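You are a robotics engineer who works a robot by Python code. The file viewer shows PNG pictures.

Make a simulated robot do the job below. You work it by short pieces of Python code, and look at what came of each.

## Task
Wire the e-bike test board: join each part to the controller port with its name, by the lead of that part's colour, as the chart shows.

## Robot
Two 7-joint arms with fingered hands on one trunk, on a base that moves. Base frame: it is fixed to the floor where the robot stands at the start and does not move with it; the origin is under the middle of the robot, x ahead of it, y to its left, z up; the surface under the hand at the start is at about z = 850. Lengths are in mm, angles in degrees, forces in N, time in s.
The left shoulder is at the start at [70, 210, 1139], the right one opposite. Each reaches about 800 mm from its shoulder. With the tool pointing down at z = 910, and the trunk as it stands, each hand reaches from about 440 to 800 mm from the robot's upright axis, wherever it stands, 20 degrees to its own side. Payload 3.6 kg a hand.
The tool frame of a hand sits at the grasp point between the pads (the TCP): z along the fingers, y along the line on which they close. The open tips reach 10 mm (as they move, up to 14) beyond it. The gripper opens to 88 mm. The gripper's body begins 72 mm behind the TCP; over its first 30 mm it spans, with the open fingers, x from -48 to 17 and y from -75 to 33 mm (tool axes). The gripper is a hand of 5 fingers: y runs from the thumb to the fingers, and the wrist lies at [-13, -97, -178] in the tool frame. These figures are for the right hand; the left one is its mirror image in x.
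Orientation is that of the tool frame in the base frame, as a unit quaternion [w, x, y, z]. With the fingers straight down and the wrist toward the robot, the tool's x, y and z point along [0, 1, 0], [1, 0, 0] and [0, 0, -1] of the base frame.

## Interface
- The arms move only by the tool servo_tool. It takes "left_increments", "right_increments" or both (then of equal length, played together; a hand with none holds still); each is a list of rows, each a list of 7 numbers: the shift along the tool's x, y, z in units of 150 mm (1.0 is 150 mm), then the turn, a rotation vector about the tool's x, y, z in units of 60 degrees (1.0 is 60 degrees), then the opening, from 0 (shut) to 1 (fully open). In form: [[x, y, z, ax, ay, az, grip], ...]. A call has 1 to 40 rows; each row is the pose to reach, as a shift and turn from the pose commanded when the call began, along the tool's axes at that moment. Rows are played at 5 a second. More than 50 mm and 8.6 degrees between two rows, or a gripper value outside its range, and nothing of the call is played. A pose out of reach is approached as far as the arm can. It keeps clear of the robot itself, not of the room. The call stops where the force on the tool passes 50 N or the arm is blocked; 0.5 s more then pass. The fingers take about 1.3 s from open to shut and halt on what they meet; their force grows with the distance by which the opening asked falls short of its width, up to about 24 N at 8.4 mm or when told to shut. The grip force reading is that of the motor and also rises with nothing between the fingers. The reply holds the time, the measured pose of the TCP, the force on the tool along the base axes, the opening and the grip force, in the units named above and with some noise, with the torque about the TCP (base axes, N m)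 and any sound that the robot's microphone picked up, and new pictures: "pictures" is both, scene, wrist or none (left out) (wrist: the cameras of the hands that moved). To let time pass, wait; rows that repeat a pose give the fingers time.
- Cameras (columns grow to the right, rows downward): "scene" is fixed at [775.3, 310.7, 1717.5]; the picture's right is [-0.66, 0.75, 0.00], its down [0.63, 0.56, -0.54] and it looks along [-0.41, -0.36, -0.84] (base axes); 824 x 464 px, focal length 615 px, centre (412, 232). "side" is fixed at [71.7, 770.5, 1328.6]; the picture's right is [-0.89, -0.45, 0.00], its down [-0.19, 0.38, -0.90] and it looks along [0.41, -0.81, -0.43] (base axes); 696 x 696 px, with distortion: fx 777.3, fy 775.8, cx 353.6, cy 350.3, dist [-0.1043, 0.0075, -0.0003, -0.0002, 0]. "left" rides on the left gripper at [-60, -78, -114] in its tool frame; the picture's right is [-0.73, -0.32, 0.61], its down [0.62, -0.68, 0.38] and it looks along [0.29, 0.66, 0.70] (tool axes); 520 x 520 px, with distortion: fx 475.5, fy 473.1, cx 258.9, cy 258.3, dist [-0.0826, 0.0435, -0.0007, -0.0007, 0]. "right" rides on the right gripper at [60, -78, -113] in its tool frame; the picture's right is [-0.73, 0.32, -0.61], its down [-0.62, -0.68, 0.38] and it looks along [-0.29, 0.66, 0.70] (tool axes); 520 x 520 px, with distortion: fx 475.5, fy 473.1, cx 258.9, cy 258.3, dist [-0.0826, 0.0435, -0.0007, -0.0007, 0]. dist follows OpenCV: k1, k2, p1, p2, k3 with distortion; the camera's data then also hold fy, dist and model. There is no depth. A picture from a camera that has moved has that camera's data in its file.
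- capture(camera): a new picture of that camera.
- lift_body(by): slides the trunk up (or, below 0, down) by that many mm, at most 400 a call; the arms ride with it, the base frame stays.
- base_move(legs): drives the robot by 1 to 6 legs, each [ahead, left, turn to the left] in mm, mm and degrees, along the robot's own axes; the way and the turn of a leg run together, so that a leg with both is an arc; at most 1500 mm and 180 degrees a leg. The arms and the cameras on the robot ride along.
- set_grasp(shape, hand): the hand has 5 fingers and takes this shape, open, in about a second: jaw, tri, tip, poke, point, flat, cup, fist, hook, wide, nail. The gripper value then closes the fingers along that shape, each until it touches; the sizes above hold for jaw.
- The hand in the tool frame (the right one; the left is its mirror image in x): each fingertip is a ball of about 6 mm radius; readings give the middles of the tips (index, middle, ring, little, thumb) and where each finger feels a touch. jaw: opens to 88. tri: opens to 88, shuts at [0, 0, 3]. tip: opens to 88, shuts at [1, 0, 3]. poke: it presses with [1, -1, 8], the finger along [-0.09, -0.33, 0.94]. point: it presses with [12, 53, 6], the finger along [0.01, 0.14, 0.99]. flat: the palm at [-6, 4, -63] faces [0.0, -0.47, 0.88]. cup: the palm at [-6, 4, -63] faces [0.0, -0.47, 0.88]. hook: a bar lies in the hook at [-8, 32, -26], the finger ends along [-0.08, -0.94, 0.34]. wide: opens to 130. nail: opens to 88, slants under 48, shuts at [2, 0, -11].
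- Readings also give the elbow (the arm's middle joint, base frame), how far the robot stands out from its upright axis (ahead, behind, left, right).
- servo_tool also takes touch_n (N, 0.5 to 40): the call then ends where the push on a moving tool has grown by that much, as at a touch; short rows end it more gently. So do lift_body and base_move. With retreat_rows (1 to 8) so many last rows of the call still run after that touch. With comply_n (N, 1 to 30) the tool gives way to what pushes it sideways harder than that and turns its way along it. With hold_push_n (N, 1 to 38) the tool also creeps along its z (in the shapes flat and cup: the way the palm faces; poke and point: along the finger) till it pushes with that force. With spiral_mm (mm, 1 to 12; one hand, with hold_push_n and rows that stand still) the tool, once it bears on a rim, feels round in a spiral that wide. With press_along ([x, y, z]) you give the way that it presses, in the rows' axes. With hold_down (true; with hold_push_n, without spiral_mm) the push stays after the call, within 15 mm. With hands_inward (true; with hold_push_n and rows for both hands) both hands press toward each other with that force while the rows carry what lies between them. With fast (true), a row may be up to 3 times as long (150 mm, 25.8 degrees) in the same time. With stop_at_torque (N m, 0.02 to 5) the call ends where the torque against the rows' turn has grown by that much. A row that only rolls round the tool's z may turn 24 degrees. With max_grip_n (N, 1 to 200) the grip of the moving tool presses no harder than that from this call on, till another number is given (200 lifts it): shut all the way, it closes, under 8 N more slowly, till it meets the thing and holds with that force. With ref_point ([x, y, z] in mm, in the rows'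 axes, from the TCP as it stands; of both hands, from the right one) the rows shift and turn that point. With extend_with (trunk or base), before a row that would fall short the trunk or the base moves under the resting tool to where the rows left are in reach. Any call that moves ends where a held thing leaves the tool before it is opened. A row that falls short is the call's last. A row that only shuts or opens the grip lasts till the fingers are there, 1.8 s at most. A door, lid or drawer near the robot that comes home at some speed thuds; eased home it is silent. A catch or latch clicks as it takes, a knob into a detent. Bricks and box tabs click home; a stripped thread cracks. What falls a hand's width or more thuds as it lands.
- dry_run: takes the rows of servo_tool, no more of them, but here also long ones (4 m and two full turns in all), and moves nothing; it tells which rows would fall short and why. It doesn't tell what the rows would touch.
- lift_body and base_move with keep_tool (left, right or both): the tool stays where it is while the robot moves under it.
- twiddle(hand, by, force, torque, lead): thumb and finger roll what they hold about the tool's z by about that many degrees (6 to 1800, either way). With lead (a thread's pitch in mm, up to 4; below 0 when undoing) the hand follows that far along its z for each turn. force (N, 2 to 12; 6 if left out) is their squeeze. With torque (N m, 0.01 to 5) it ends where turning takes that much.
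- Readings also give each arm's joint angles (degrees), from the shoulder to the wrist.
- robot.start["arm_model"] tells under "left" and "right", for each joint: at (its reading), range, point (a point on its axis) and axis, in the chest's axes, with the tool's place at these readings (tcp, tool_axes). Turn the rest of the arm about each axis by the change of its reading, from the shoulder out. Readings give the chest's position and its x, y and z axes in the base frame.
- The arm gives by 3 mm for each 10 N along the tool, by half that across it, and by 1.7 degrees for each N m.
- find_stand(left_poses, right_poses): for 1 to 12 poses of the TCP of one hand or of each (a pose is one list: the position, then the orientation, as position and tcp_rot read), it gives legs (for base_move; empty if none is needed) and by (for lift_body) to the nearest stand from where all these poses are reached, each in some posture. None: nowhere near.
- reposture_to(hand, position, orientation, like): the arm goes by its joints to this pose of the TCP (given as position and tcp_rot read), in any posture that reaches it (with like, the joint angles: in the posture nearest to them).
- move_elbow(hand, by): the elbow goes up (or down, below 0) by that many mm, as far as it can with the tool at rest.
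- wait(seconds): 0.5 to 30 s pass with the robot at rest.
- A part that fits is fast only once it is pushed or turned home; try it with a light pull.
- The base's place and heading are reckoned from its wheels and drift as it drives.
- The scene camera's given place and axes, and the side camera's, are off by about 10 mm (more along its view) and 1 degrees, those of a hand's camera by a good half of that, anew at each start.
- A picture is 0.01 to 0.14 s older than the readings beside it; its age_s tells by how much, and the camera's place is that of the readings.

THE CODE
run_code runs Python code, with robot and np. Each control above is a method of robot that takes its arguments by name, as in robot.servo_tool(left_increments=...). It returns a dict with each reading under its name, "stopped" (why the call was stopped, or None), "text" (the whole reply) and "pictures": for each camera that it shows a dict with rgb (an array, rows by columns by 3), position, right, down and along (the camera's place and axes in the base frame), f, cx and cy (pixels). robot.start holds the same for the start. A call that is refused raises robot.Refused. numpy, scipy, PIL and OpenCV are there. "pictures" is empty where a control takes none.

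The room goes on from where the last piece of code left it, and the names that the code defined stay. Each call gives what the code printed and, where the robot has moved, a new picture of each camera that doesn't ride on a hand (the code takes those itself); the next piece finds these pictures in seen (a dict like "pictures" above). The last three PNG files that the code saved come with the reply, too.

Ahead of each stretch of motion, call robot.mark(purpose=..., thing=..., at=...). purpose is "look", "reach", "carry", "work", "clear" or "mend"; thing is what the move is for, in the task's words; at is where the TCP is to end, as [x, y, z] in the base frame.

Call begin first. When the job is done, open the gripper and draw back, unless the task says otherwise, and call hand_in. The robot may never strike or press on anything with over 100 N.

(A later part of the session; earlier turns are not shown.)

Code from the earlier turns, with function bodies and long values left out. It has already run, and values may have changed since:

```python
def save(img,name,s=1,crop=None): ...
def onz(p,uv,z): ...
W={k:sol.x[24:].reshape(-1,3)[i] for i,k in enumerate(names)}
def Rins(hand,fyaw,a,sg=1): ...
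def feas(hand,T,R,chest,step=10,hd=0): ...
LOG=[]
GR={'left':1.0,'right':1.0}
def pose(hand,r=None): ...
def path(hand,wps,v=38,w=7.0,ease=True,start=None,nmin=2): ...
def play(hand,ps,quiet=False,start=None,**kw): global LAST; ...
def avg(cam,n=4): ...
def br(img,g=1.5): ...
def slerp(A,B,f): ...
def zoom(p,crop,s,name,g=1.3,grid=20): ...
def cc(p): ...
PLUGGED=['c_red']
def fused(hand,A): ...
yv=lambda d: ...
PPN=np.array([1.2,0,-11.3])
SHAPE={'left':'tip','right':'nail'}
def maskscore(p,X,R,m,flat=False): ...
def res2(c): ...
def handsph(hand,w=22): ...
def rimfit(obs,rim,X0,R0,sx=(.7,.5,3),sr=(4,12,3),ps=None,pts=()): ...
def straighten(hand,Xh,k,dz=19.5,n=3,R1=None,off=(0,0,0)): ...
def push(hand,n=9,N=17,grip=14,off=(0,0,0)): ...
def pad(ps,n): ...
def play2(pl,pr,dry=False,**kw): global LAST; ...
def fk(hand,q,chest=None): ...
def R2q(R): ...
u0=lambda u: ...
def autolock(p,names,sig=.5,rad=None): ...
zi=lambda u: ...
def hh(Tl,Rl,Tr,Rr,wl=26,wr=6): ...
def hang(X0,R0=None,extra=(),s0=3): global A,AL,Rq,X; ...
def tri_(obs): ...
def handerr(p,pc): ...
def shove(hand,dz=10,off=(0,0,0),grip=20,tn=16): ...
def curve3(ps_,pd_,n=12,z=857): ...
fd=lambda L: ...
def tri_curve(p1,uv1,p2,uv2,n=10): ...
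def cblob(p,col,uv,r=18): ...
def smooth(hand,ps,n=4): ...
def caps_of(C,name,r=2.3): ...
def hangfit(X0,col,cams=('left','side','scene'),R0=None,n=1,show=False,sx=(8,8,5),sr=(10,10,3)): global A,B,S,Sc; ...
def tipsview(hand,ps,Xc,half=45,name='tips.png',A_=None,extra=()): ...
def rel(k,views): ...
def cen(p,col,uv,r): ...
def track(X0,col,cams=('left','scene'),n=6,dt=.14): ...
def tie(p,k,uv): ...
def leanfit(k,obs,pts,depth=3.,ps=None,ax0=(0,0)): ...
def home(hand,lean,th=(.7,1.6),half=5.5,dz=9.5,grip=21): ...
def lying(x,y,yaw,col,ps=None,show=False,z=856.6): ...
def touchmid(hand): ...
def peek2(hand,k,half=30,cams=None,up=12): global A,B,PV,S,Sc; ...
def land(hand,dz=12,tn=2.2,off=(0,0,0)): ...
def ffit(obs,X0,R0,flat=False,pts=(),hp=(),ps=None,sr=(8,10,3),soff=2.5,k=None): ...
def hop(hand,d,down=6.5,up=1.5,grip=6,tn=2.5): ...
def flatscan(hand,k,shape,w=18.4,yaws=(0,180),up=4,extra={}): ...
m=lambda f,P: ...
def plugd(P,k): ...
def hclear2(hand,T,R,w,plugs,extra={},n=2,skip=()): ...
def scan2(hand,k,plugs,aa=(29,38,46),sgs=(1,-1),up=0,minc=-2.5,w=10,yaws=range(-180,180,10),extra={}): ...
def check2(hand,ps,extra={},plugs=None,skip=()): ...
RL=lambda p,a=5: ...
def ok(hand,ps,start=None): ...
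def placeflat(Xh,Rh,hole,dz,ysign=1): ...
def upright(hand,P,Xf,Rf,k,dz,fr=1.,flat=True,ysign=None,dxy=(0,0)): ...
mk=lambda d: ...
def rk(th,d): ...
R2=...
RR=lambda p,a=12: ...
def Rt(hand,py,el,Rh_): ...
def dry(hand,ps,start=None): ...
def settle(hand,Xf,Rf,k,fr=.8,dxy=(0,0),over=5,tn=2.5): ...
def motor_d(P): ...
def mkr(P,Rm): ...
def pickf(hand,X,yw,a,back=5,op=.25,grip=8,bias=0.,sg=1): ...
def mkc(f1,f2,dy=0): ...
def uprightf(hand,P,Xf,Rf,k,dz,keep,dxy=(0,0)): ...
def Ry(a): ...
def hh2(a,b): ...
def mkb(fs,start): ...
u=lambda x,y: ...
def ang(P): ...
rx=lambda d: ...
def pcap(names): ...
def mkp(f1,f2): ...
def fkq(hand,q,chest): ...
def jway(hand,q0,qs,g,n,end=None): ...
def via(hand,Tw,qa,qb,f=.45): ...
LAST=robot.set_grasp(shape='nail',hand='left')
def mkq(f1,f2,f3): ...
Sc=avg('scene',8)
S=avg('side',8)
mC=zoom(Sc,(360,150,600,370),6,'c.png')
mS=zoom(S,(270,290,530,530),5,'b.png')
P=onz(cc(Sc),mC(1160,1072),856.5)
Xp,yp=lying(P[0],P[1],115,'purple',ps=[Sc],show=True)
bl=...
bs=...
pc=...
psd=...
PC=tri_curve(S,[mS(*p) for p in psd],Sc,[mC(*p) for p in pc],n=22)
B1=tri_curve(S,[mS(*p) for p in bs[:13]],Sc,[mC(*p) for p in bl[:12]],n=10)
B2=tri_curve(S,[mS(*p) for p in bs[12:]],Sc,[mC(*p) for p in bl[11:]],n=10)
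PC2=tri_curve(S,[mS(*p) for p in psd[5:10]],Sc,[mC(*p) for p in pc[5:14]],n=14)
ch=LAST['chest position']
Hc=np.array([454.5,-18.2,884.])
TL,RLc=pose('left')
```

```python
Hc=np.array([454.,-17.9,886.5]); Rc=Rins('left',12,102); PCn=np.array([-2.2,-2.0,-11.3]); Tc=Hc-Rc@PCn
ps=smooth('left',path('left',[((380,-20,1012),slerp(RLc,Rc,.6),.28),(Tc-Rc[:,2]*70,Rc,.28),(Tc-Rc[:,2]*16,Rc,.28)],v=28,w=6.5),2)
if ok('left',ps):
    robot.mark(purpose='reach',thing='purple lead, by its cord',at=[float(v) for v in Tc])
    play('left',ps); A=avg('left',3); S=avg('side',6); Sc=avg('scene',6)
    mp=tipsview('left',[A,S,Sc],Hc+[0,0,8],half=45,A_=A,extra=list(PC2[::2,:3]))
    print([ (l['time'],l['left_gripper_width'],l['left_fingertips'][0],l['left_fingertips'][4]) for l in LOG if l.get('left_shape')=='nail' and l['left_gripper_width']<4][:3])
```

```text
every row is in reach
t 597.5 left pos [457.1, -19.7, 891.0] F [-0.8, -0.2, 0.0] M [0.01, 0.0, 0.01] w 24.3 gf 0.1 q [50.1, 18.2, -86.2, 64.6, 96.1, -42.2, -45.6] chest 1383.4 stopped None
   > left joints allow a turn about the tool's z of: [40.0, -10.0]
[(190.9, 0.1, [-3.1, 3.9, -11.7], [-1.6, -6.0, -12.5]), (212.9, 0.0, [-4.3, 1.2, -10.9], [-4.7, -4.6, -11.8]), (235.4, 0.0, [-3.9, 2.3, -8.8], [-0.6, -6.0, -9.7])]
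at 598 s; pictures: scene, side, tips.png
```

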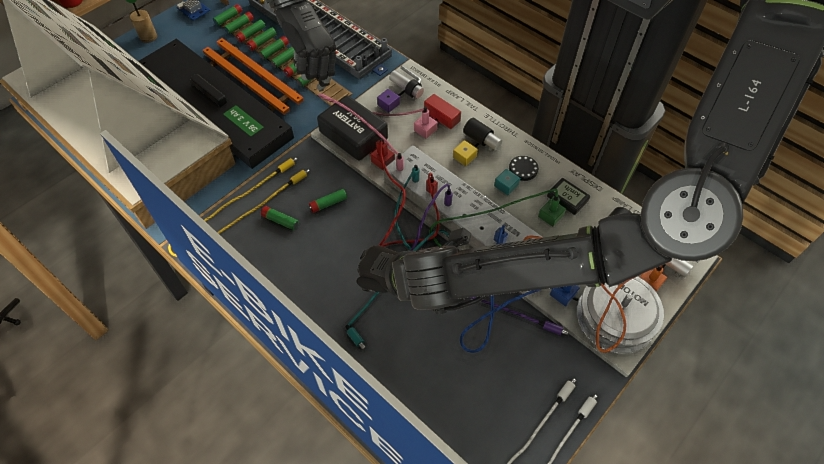

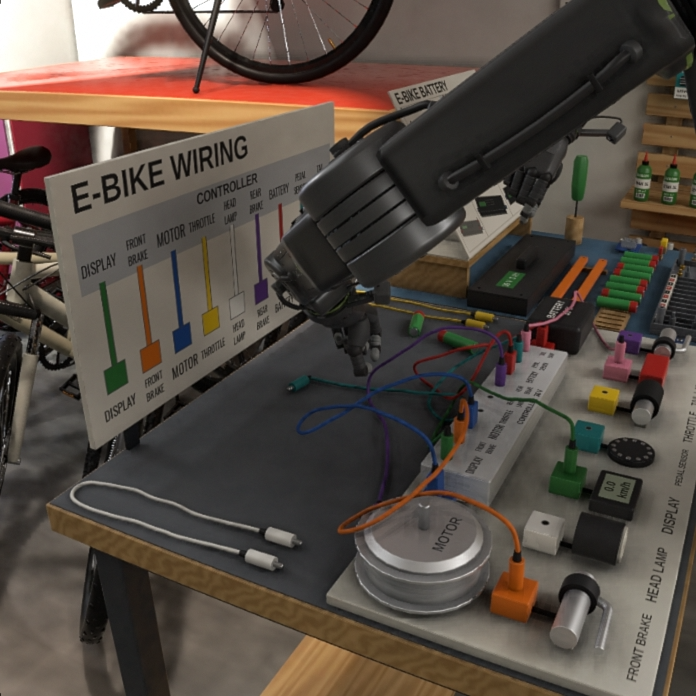

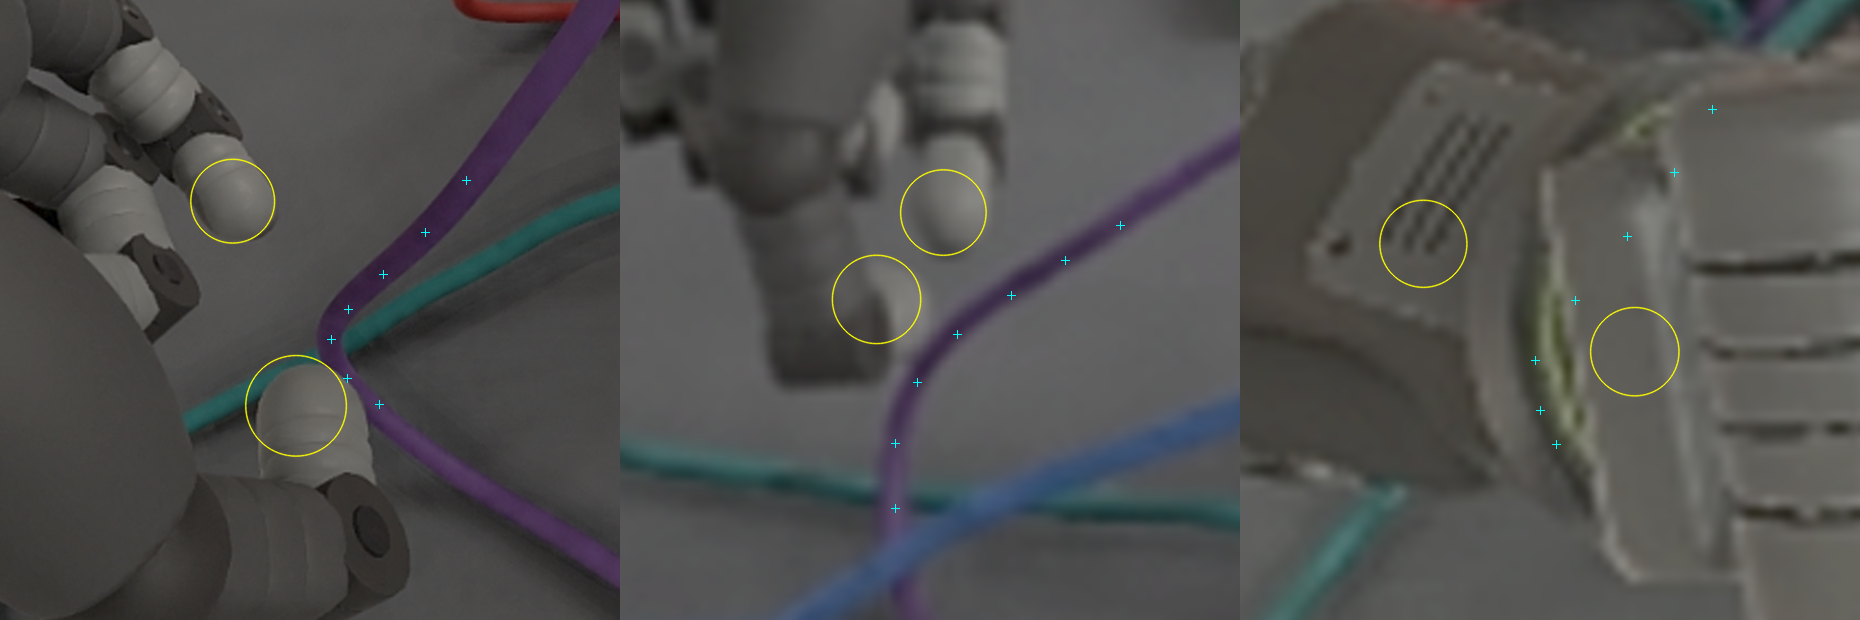

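```python
st=fused('left',A); Tc=Hc+np.array([-.5,0,-1.])-Rc@np.array([-2.8,-1.8,-11.3])
play('left',[(st[0]+(Tc-st[0])*.5,Rc,.24),(Tc,Rc,.17),(Tc,Rc,0)],start=st,max_grip_n=6); print(LAST['left_fingertips'])
A=avg('left',3); S=avg('side',6)
mp=tipsview('left',[A,S],Hc+[0,0,4],half=40,A_=A)
```

```text
t 599.7 left pos [453.1, -19.8, 874.8] F [0.0, -0.2, -0.1] M [-0.03, -0.01, 0.03] w 0.1 gf 6.7 q [48.3, 16.4, -85.8, 61.1, 96.3, -41.6, -47.6] chest 1383.4 stopped None
   > left joints allow a turn about the tool's z of: [30.0, -10.0]
[[-4.7, 1.6, -9.3], [7.2, -2.8, -39.7], [20.6, -5.4, -47.0], [30.9, -6.9, -52.6], [-1.6, -6.5, -10.7]]
at 600 s; pictures: scene, side, tips.png
```

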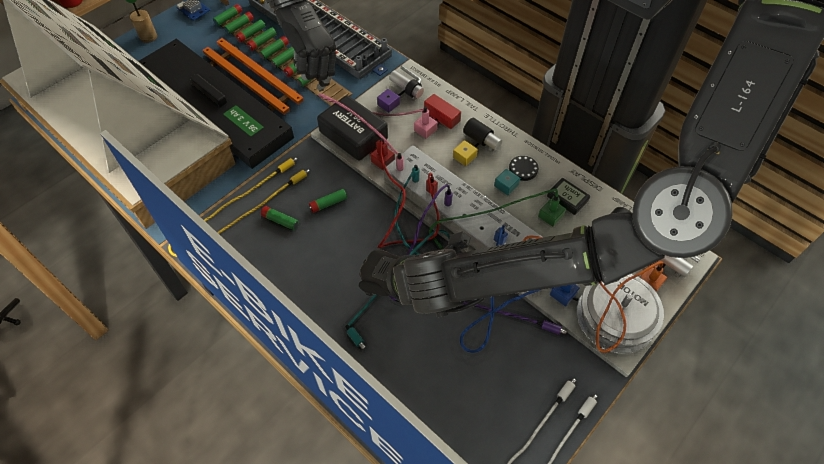

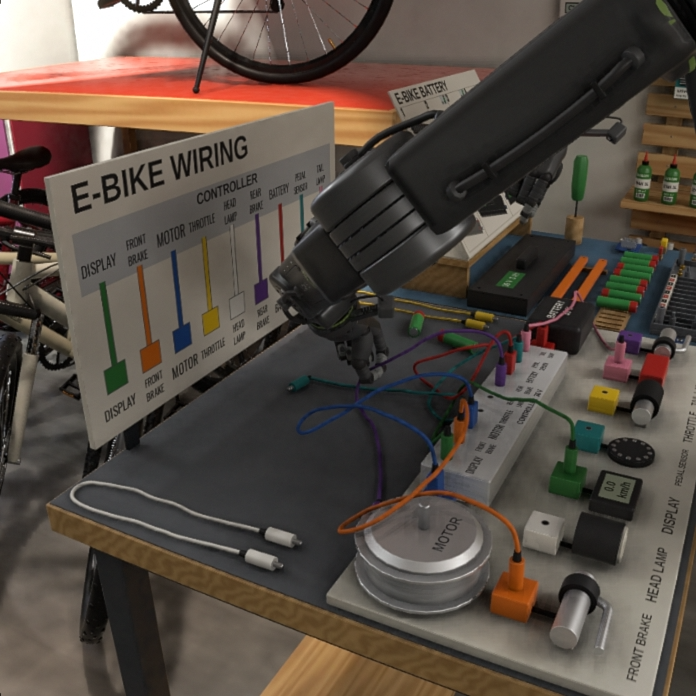

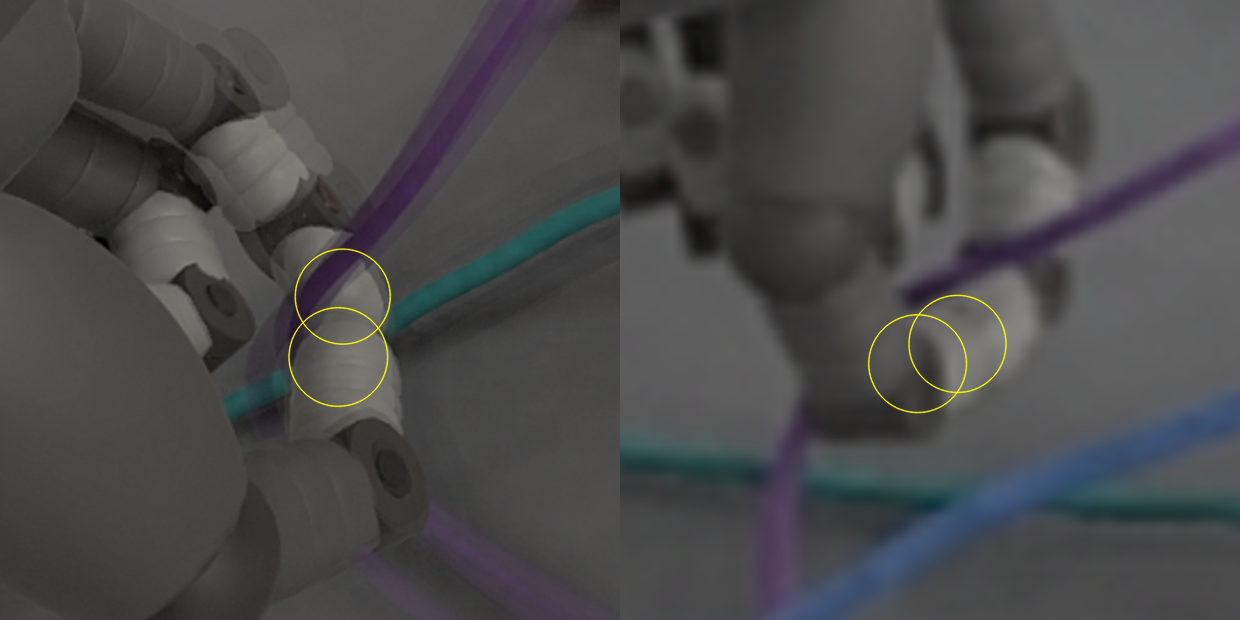

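```python
T,R=pose('left'); o=T-np.array([453,-18,892.]); R2_=Rins('left',28,104)
ps=smooth('left',path('left',[(np.array([468,-52,955])+o,slerp(R,R2_,.5),0),(np.array([483,-68,1055])+o,R2_,0)],v=15,w=4),2)
if ok('left',ps):
    robot.mark(purpose='work',thing='draw the purple plug clear by its cord',at=[float(v) for v in ps[-1][0]])
    play('left',ps,max_grip_n=6); A=avg('left',2); S=avg('side',6); Sc=avg('scene',6); mS=zoom(S,(270,230,530,530),4,'b.png')
```

```text
every row is in reach
t 603.6 left pos [482.6, -69.5, 1038.1] F [-0.6, -0.1, -0.6] M [-0.01, -0.03, 0.02] w 0.1 gf 6.1 q [66.0, 21.2, -88.7, 86.0, 79.9, -43.4, 3.0] chest 1382.9 stopped None
   > left joints allow a turn about the tool's z of: [60.0, -130.0]
at 604 s; pictures: scene, side, b.png
```

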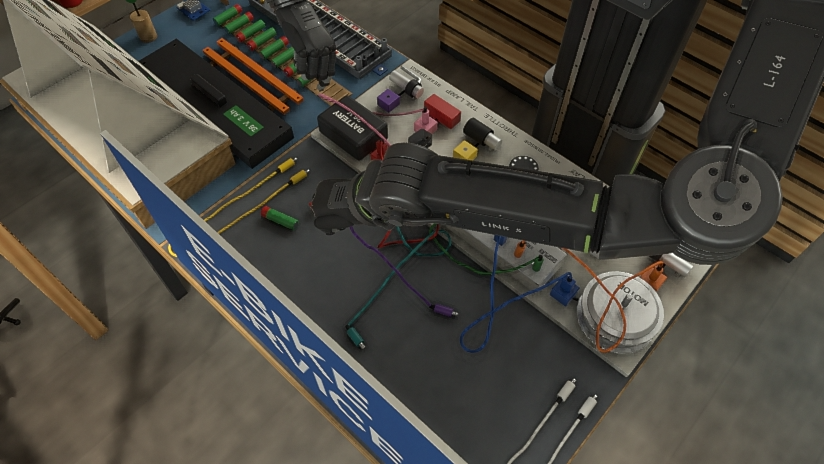

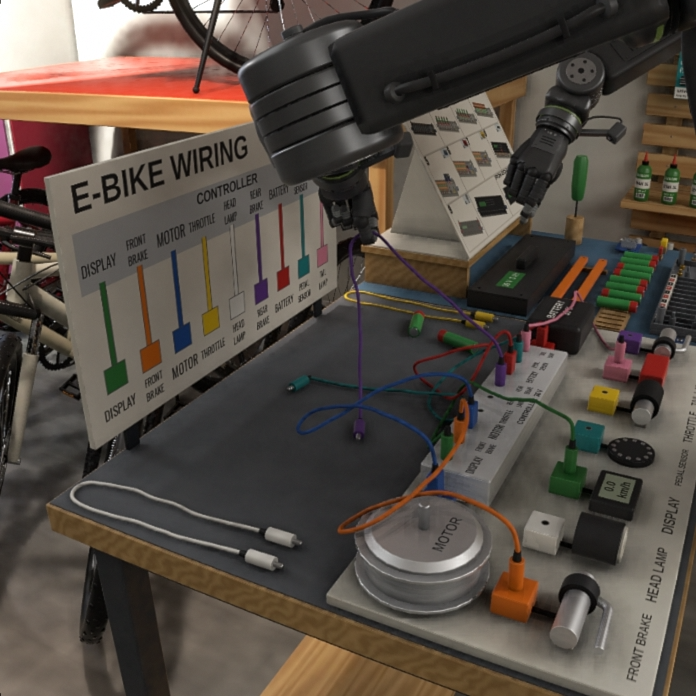

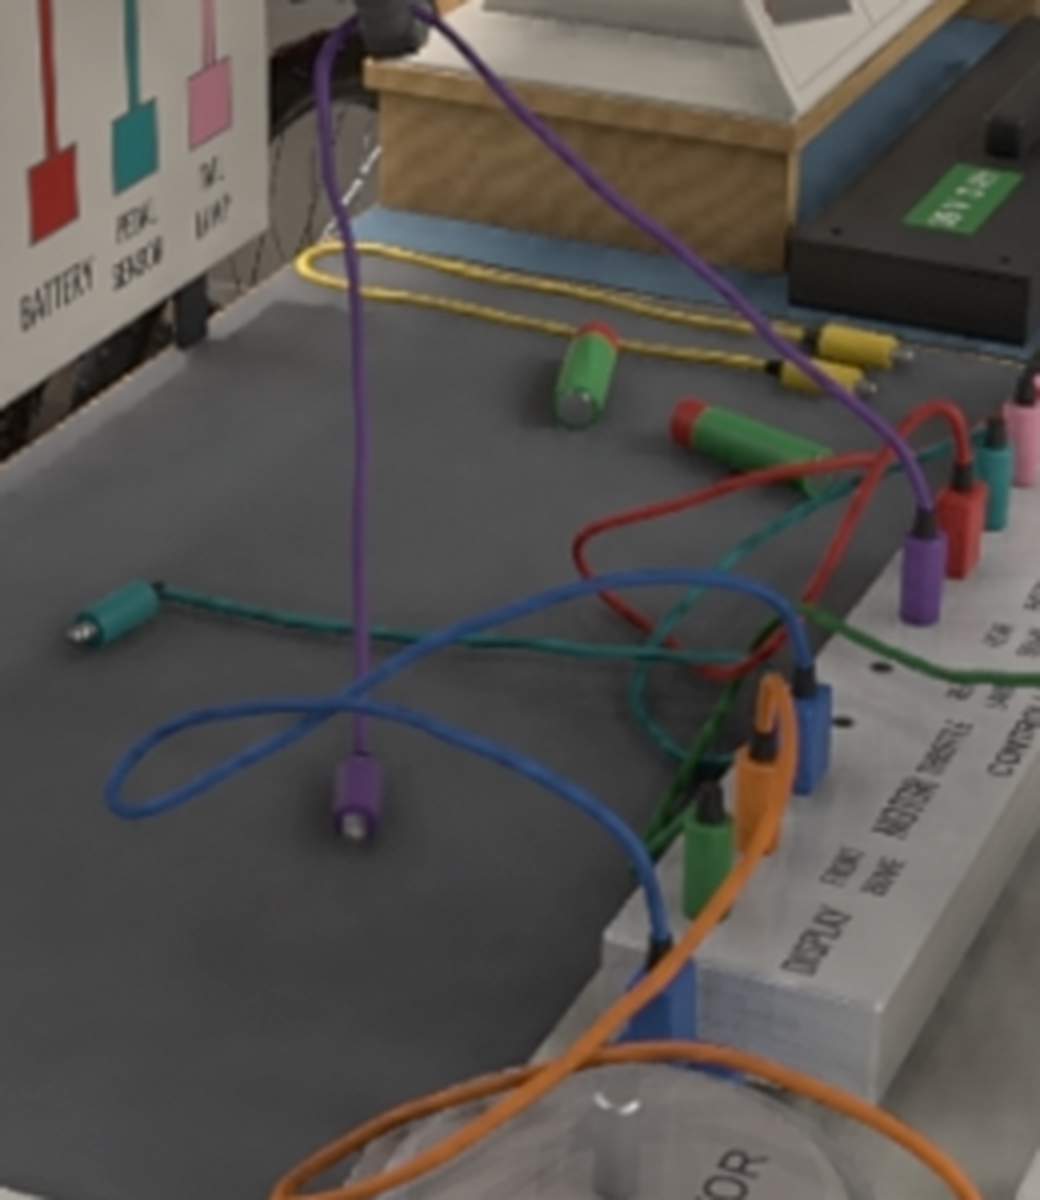

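```python
T,R=pose('left'); R3=Rins('left',35,100)
ps=smooth('left',path('left',[(np.array([505,-98,985])+o,slerp(R,R3,.5),0),(np.array([520,-118,905])+o,R3,0)],v=20,w=4),2); Te=ps[-1][0]
ps+=[(Te,R3,.2),(Te+[0,0,2],R3,.36),(Te+[0,0,14],R3,.36),(Te+[-3,3,40],R3,.34),(Te+[-8,10,72],R3,.3)]
if ok('left',ps):
    robot.mark(purpose='clear',thing='purple lead',at=[float(v) for v in ps[-1][0]])
    play('left',ps); A=avg('left',2); S=avg('side',6); Sc=avg('scene',6); mS=zoom(S,(270,230,530,530),4,'b.png'); save(br(A['rgb'],1.4),'c.png',1.6)
```

```text
every row is in reach
t 610.5 left pos [512.1, -110.4, 957.7] F [-0.5, 0.3, -1.0] M [-0.02, 0.0, 0.01] w 27.4 gf 0.0 q [59.7, 8.2, -91.2, 65.7, 70.8, -35.3, 6.2] chest 1383.6 stopped None
   > left joints allow a turn about the tool's z of: [0.0, -100.0]
at 611 s; pictures: scene, side, b.png, c.png
```

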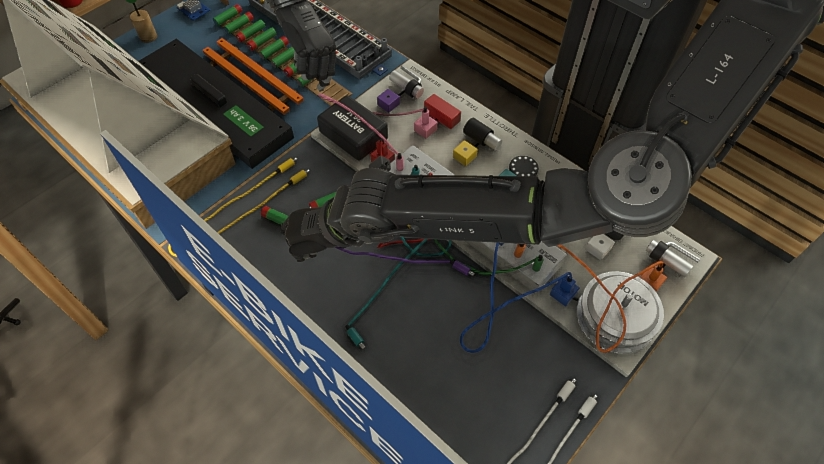

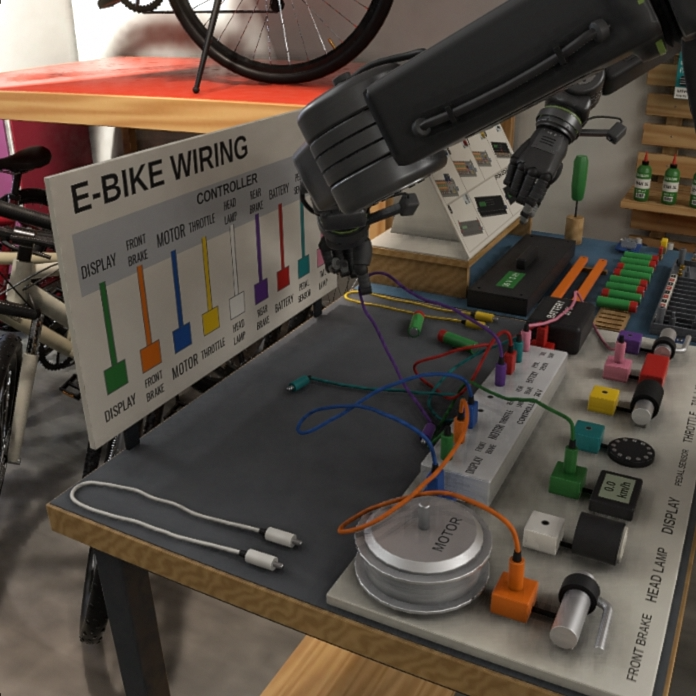

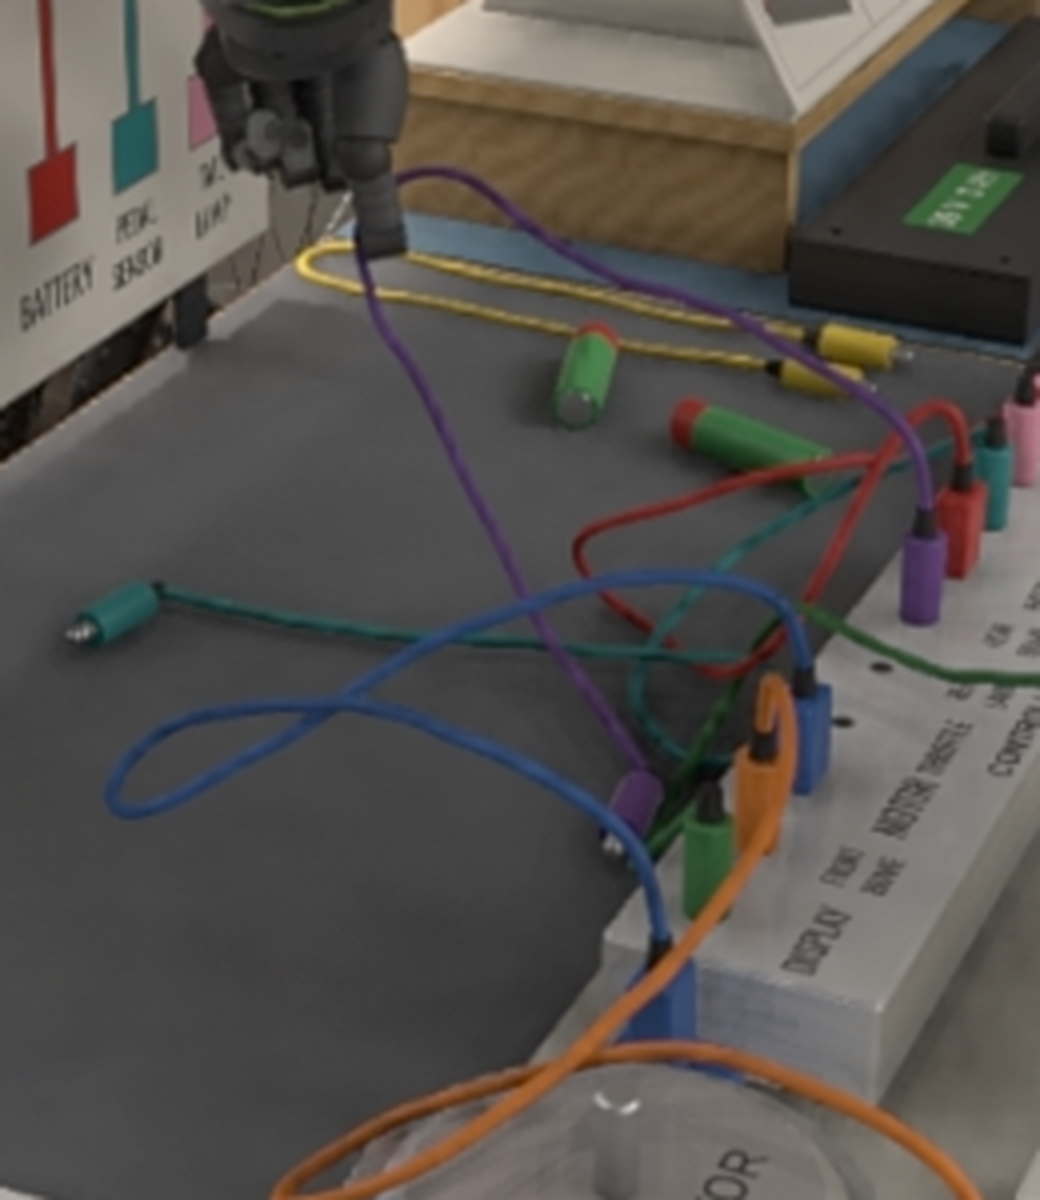

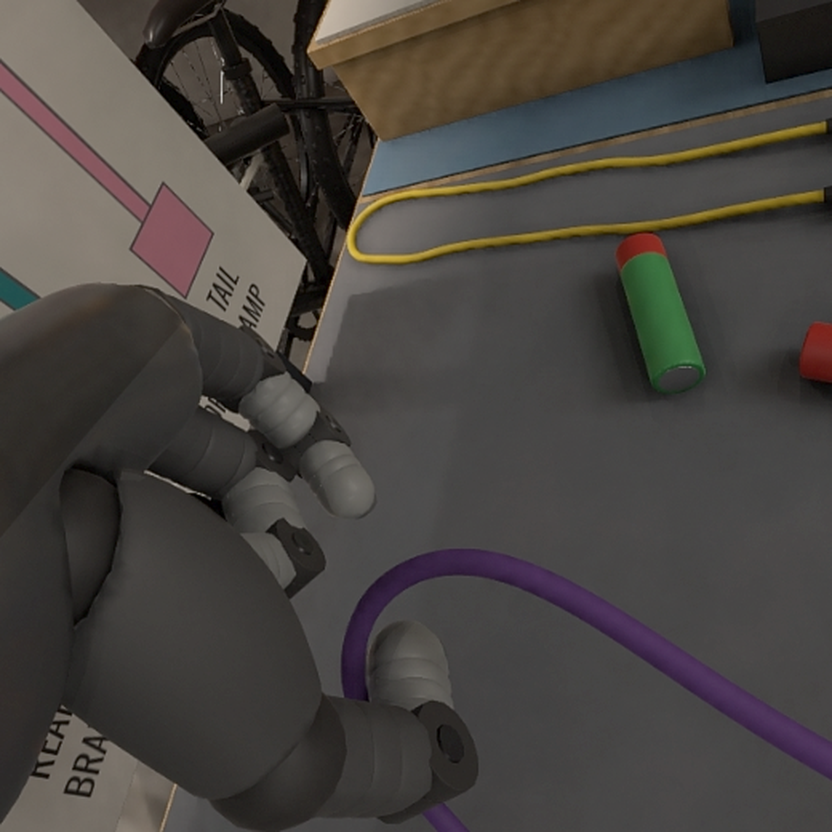

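```python
T,R=pose('left'); R4=Rins('left',22,98); o=np.array([0,-2,-15.])
ps=[(T,R,0)]+smooth('left',path('left',[(np.array([480,-30,1035])+o,slerp(R,R4,.6),0),(np.array([432,12,1098])+o,R4,0)],v=16,w=4),2); ps=[(p,r_,0) for p,r_,g in ps]
p2=[(np.array([432,12,1098])+o+np.array([20,5,47])*f,R4,0) for f in np.linspace(0,1,11)[1:]]
if ok('left',ps+p2):
    robot.mark(purpose='mend',thing='lift the purple plug by its cord',at=[float(v) for v in p2[-1][0]])
    play('left',ps,max_grip_n=6)
    T,R=pose('left'); play('left',[(T+np.array([20,5,47])*f,R,0) for f in np.linspace(0,1,11)[1:]],touch_n=2.2)
    A=avg('left',2); S=avg('side',4); Sc=avg('scene',4); mS=zoom(S,(270,130,560,480),3.5,'b.png'); save(br(A['rgb'],1.4),'c.png',1.6)
```

```text
every row is in reach
t 615.4 left pos [431.9, 9.1, 1085.1] F [-0.2, 0.1, -0.9] M [0.03, 0.01, -0.02] w 0.0 gf 5.9 q [71.4, 39.2, -90.5, 110.3, 77.4, -46.0, 4.5] chest 1383.1 stopped None
   > left joints allow a turn about the tool's z of: [100.0, -180.0]
t 616.9 left pos [436.9, 11.2, 1097.9] F [-0.2, 0.2, -1.2] M [0.01, -0.04, 0.01] w 0.0 gf 6.2 q [72.5, 39.1, -89.4, 109.9, 79.4, -47.4, 3.6] chest 1383.1 stopped stopped in row 5 (left hand): the force on the tool changed by as much as was asked; the commanded pose now lies on the row's line, as far along as the tool got
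   > left joints allow a turn about the tool's z of: [100.0, -170.0]
   > stopped in row 5 (left hand): the force on the tool changed by as much as was asked; the commanded pose now lies on the row's line, as far along as the tool got
at 617 s; pictures: scene, side, b.png, c.png
```

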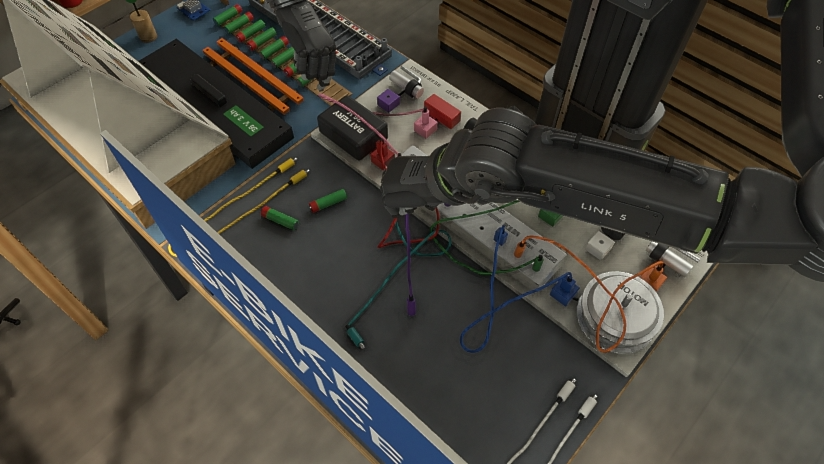

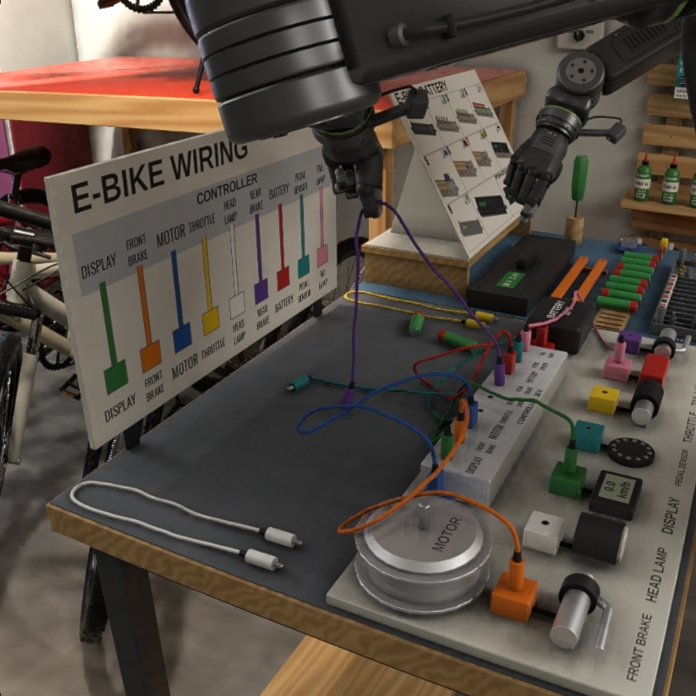

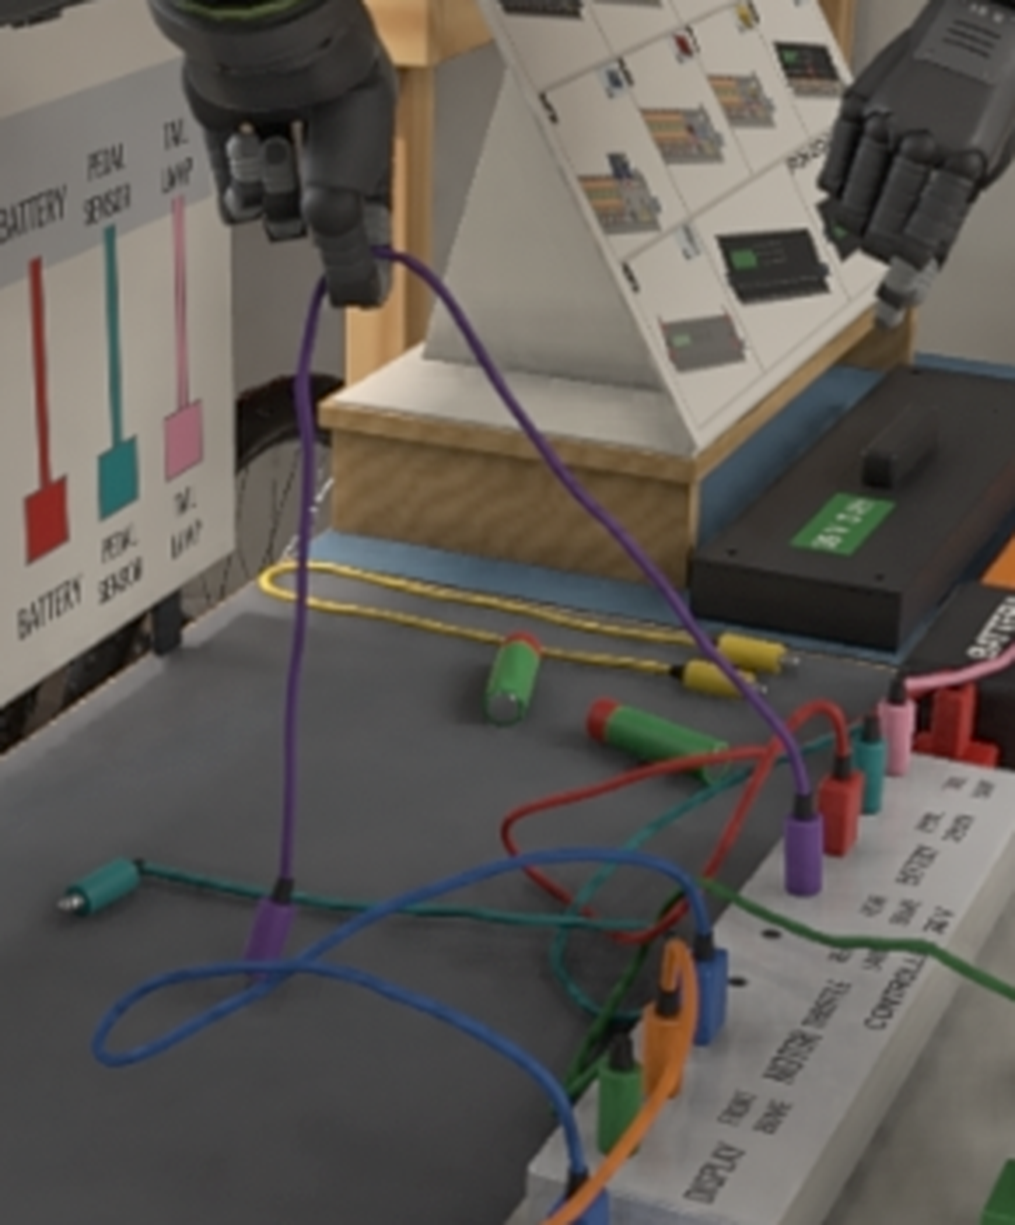

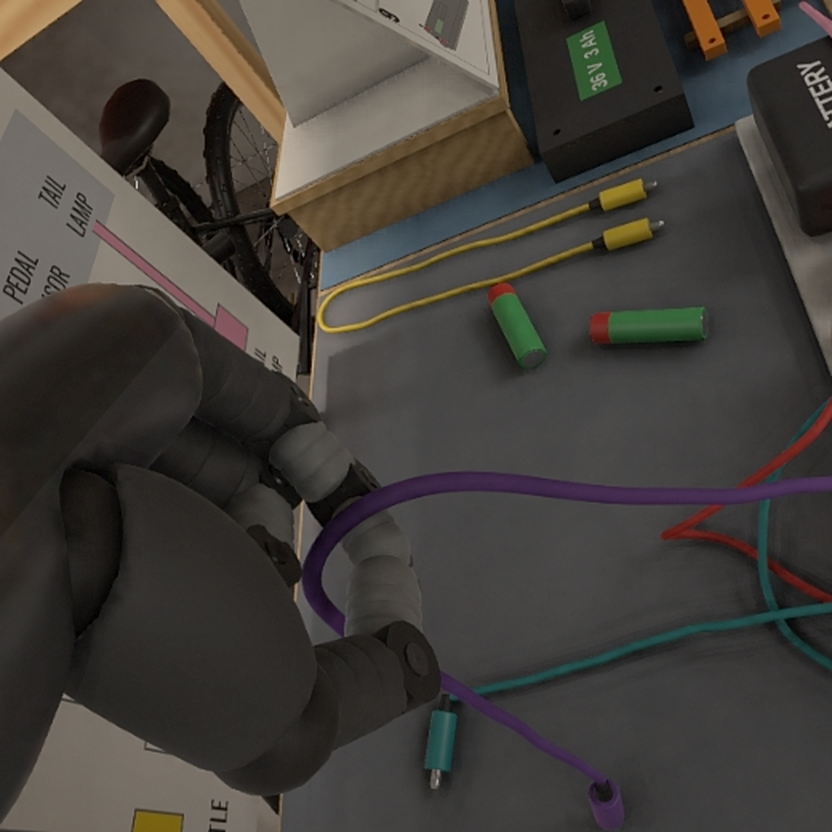

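```python
TL,RLc=pose('left'); TR,RRc=pose('right'); ch=LAST['chest position']
dL=np.array([-33,-5,18.]); pl=path('left',[(TL+dL,RLc,0)],v=5)
Xe=np.array([430,15,889.]); Rr=Rins('right',58,32); SHAPE['right']='nail'
Tr=Xe+[0,0,4]-Rr@PPN; f=yv(58); Tpre=Tr-f*42+[0,0,12]
g0=GR['right']; GR['right']=1.
pr=smooth('right',path('right',[((375,-160,1000),slerp(RRc,Rr,.6),.5),(Tpre-f*25+[0,0,25],Rr,.33),(Tpre,Rr,.33)],v=24,w=6),2); GR['right']=g0
check2('right',pr,extra=caps_of(np.array(R2),'R')); print(dry('right',pr)[:200]); n=len(pr)
print([int(hh2(a,b)) for a,b in zip(pad(pl,n),pr)])
for hd in(-30,0,30,58,80):
    Ri=Rins('right',hd,28); Ti=W['p_purple']+[0,0,17.4]-Ri@PPN; print(hd,round(feas('right',Ti,Ri,ch,15)[0]),hclear2('right',Ti,Ri,10,PLUGGED,{},3,('p_purple',)))
```

```text
right 18 margin [22, 22, 23, 24, 26, 27, 30, 32, 35, 38, 42, 44, 43, 42, 41, 40, 40, 39]
  clear [((17.8, 'R7', 61), 17), ((19.4, 'R7', 61), 16), ((24.9, 'R6', 60), 15), ((29.2, 'R6', 11), 14)]
every row is in reach
[245, 231, 215, 199, 183, 167, 153, 141, 131, 125, 121, 120, 121, 125, 131, 134, 136, 137]
-30 24 [(13.0, 'rb', 17), (29.4, 'tail', 11), (34.6, 'board', 0)]
0 31 [(13.9, 'rb', 9), (34.6, 'board', 0), (37.5, 'tail', 9)]
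30 30 [(11.1, 'rb', 7), (34.6, 'board', 0), (38.5, 'mat', 75)]
58 21 [(10.1, 'rb', 7), (29.8, 'batt', 15), (34.6, 'board', 0)]
80 15 [(10.6, 'rb', 6), (22.5, 'batt', 18), (34.6, 'board', 0)]
at 619 s; pictures: scene, side
```

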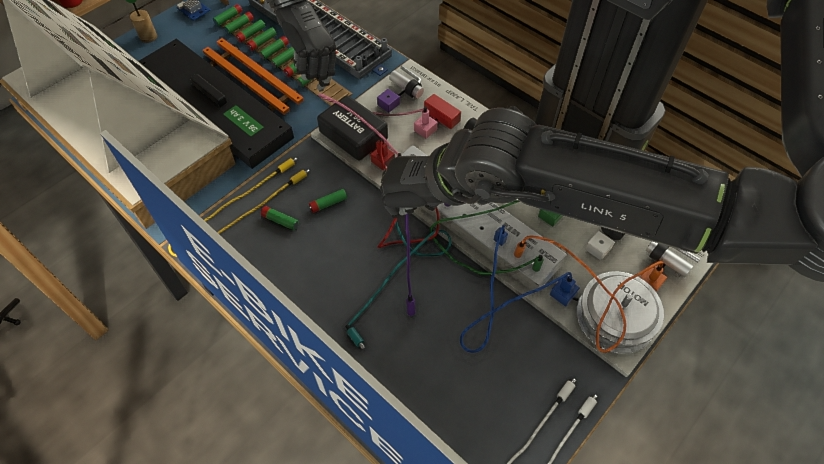

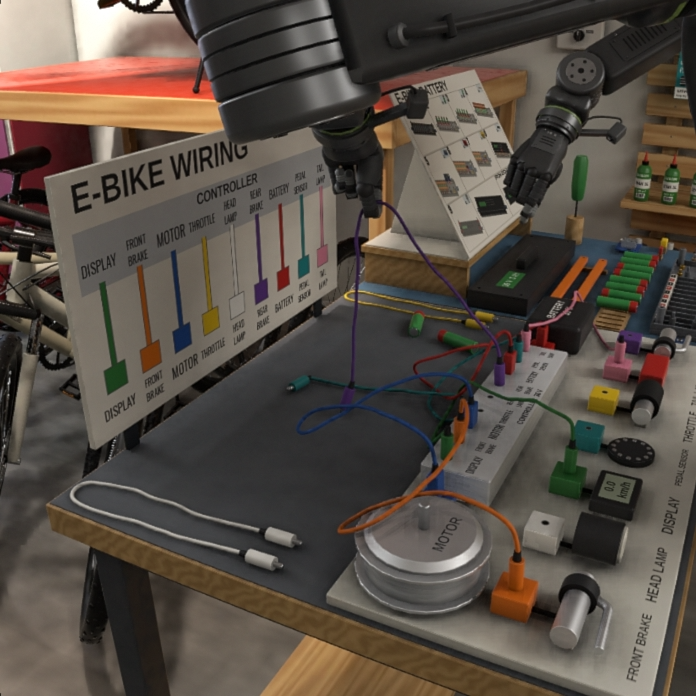

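```python
robot.mark(purpose='reach',thing='hanging purple plug',at=[float(v) for v in Tr])
LAST=robot.set_grasp(shape='nail',hand='right'); GR['right']=1.
play2(pl,pr)
B=avg('right',3); S=avg('side',5); Sc=avg('scene',5)
mp=tipsview('right',[B,S,Sc],Xe,half=55,A_=B,extra=[Xe])
```

```text
t 625.1 left pos [405.4, 6.9, 1114.2] F [-0.4, -0.3, -0.8] M [-0.01, 0.02, -0.02] w 0.0 gf 6.0 q [73.2, 40.7, -88.9, 118.2, 74.6, -49.5, 12.2] chest 1384.0 stopped None
   > left joints allow a turn about the tool's z of: [110.0, -180.0]
   > right joints allow a turn about the tool's z of: [200.0, -210.0]
t 625.1 right pos [412.4, -12.6, 900.1] F [0.4, 0.0, 0.2] M [0.01, -0.02, 0.0] w 29.1 gf 0.0 q [29.4, 31.0, -67.5, 74.2, 120.6, -50.4, -171.7] chest 1384.0 stopped None
   > left joints allow a turn about the tool's z of: [110.0, -180.0]
   > right joints allow a turn about the tool's z of: [200.0, -210.0]
at 626 s; pictures: scene, side, tips.png
```

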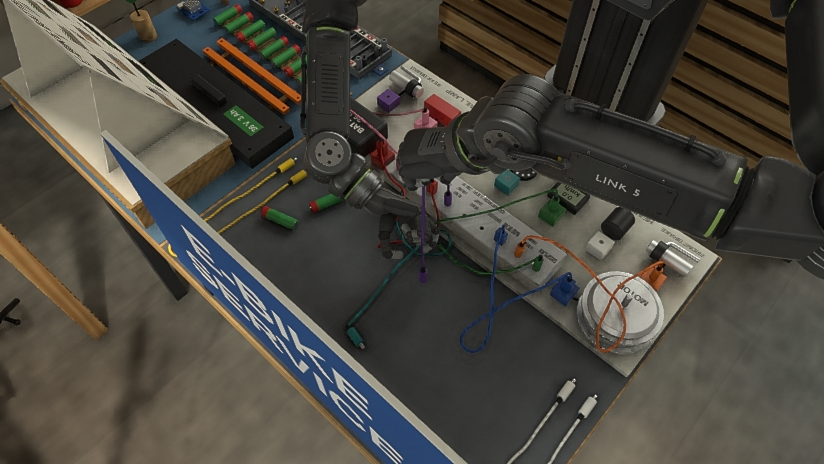

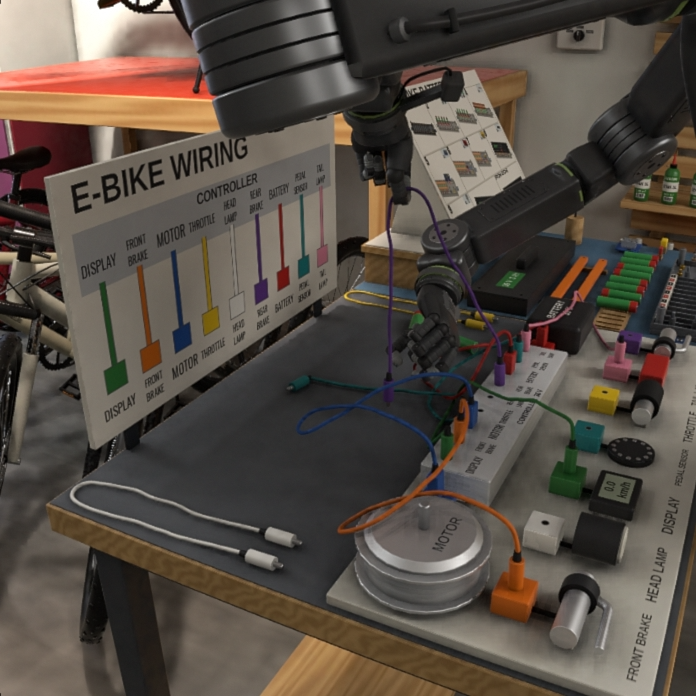

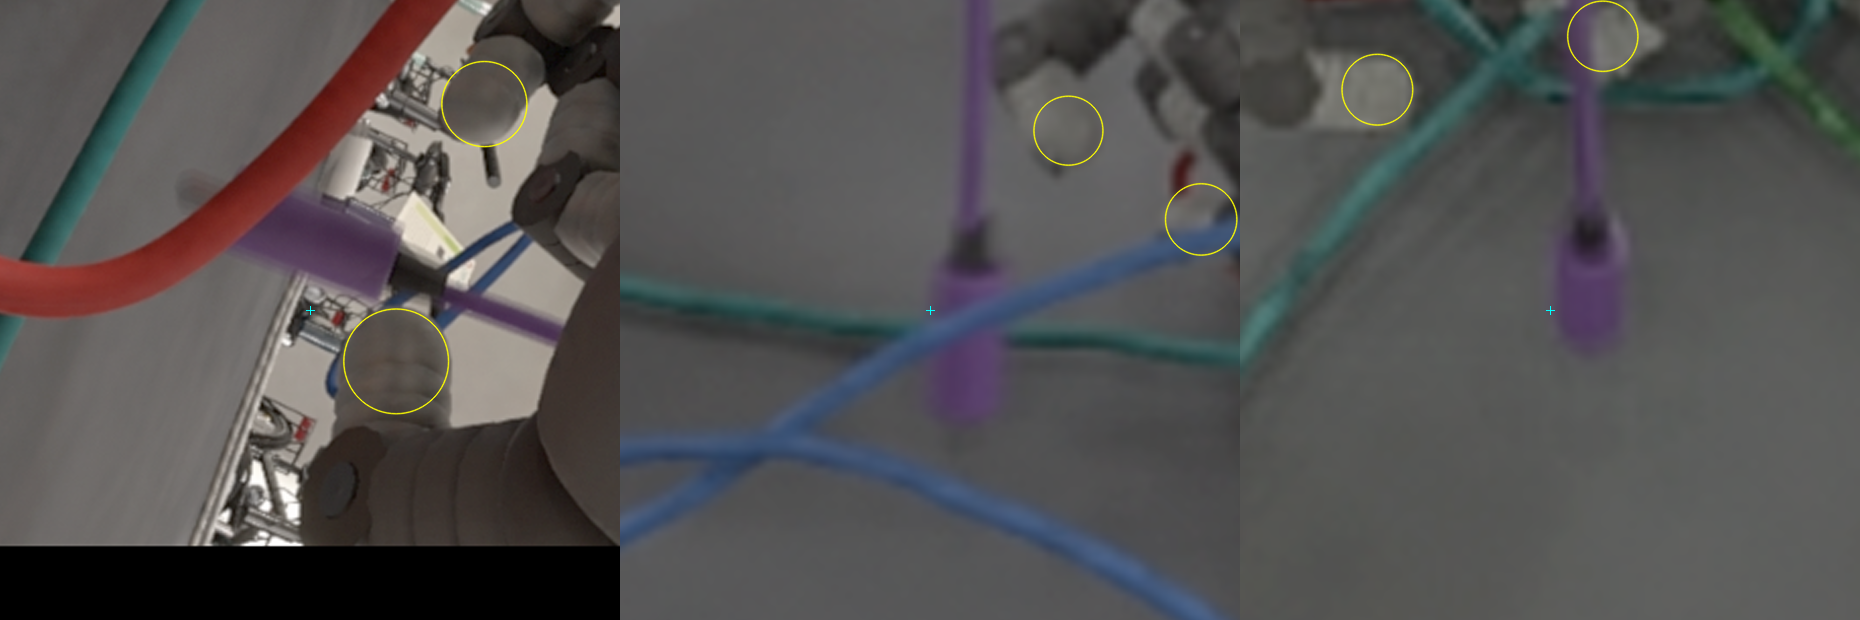

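```python
B=avg('right',3); S=avg('side',5); Sc=avg('scene',5)
mp=tipsview('right',[B,S,Sc],Xe+[-6,0,-4],half=40,A_=B,extra=[Xe])
```

```text
at 629 s; pictures: tips.png
```

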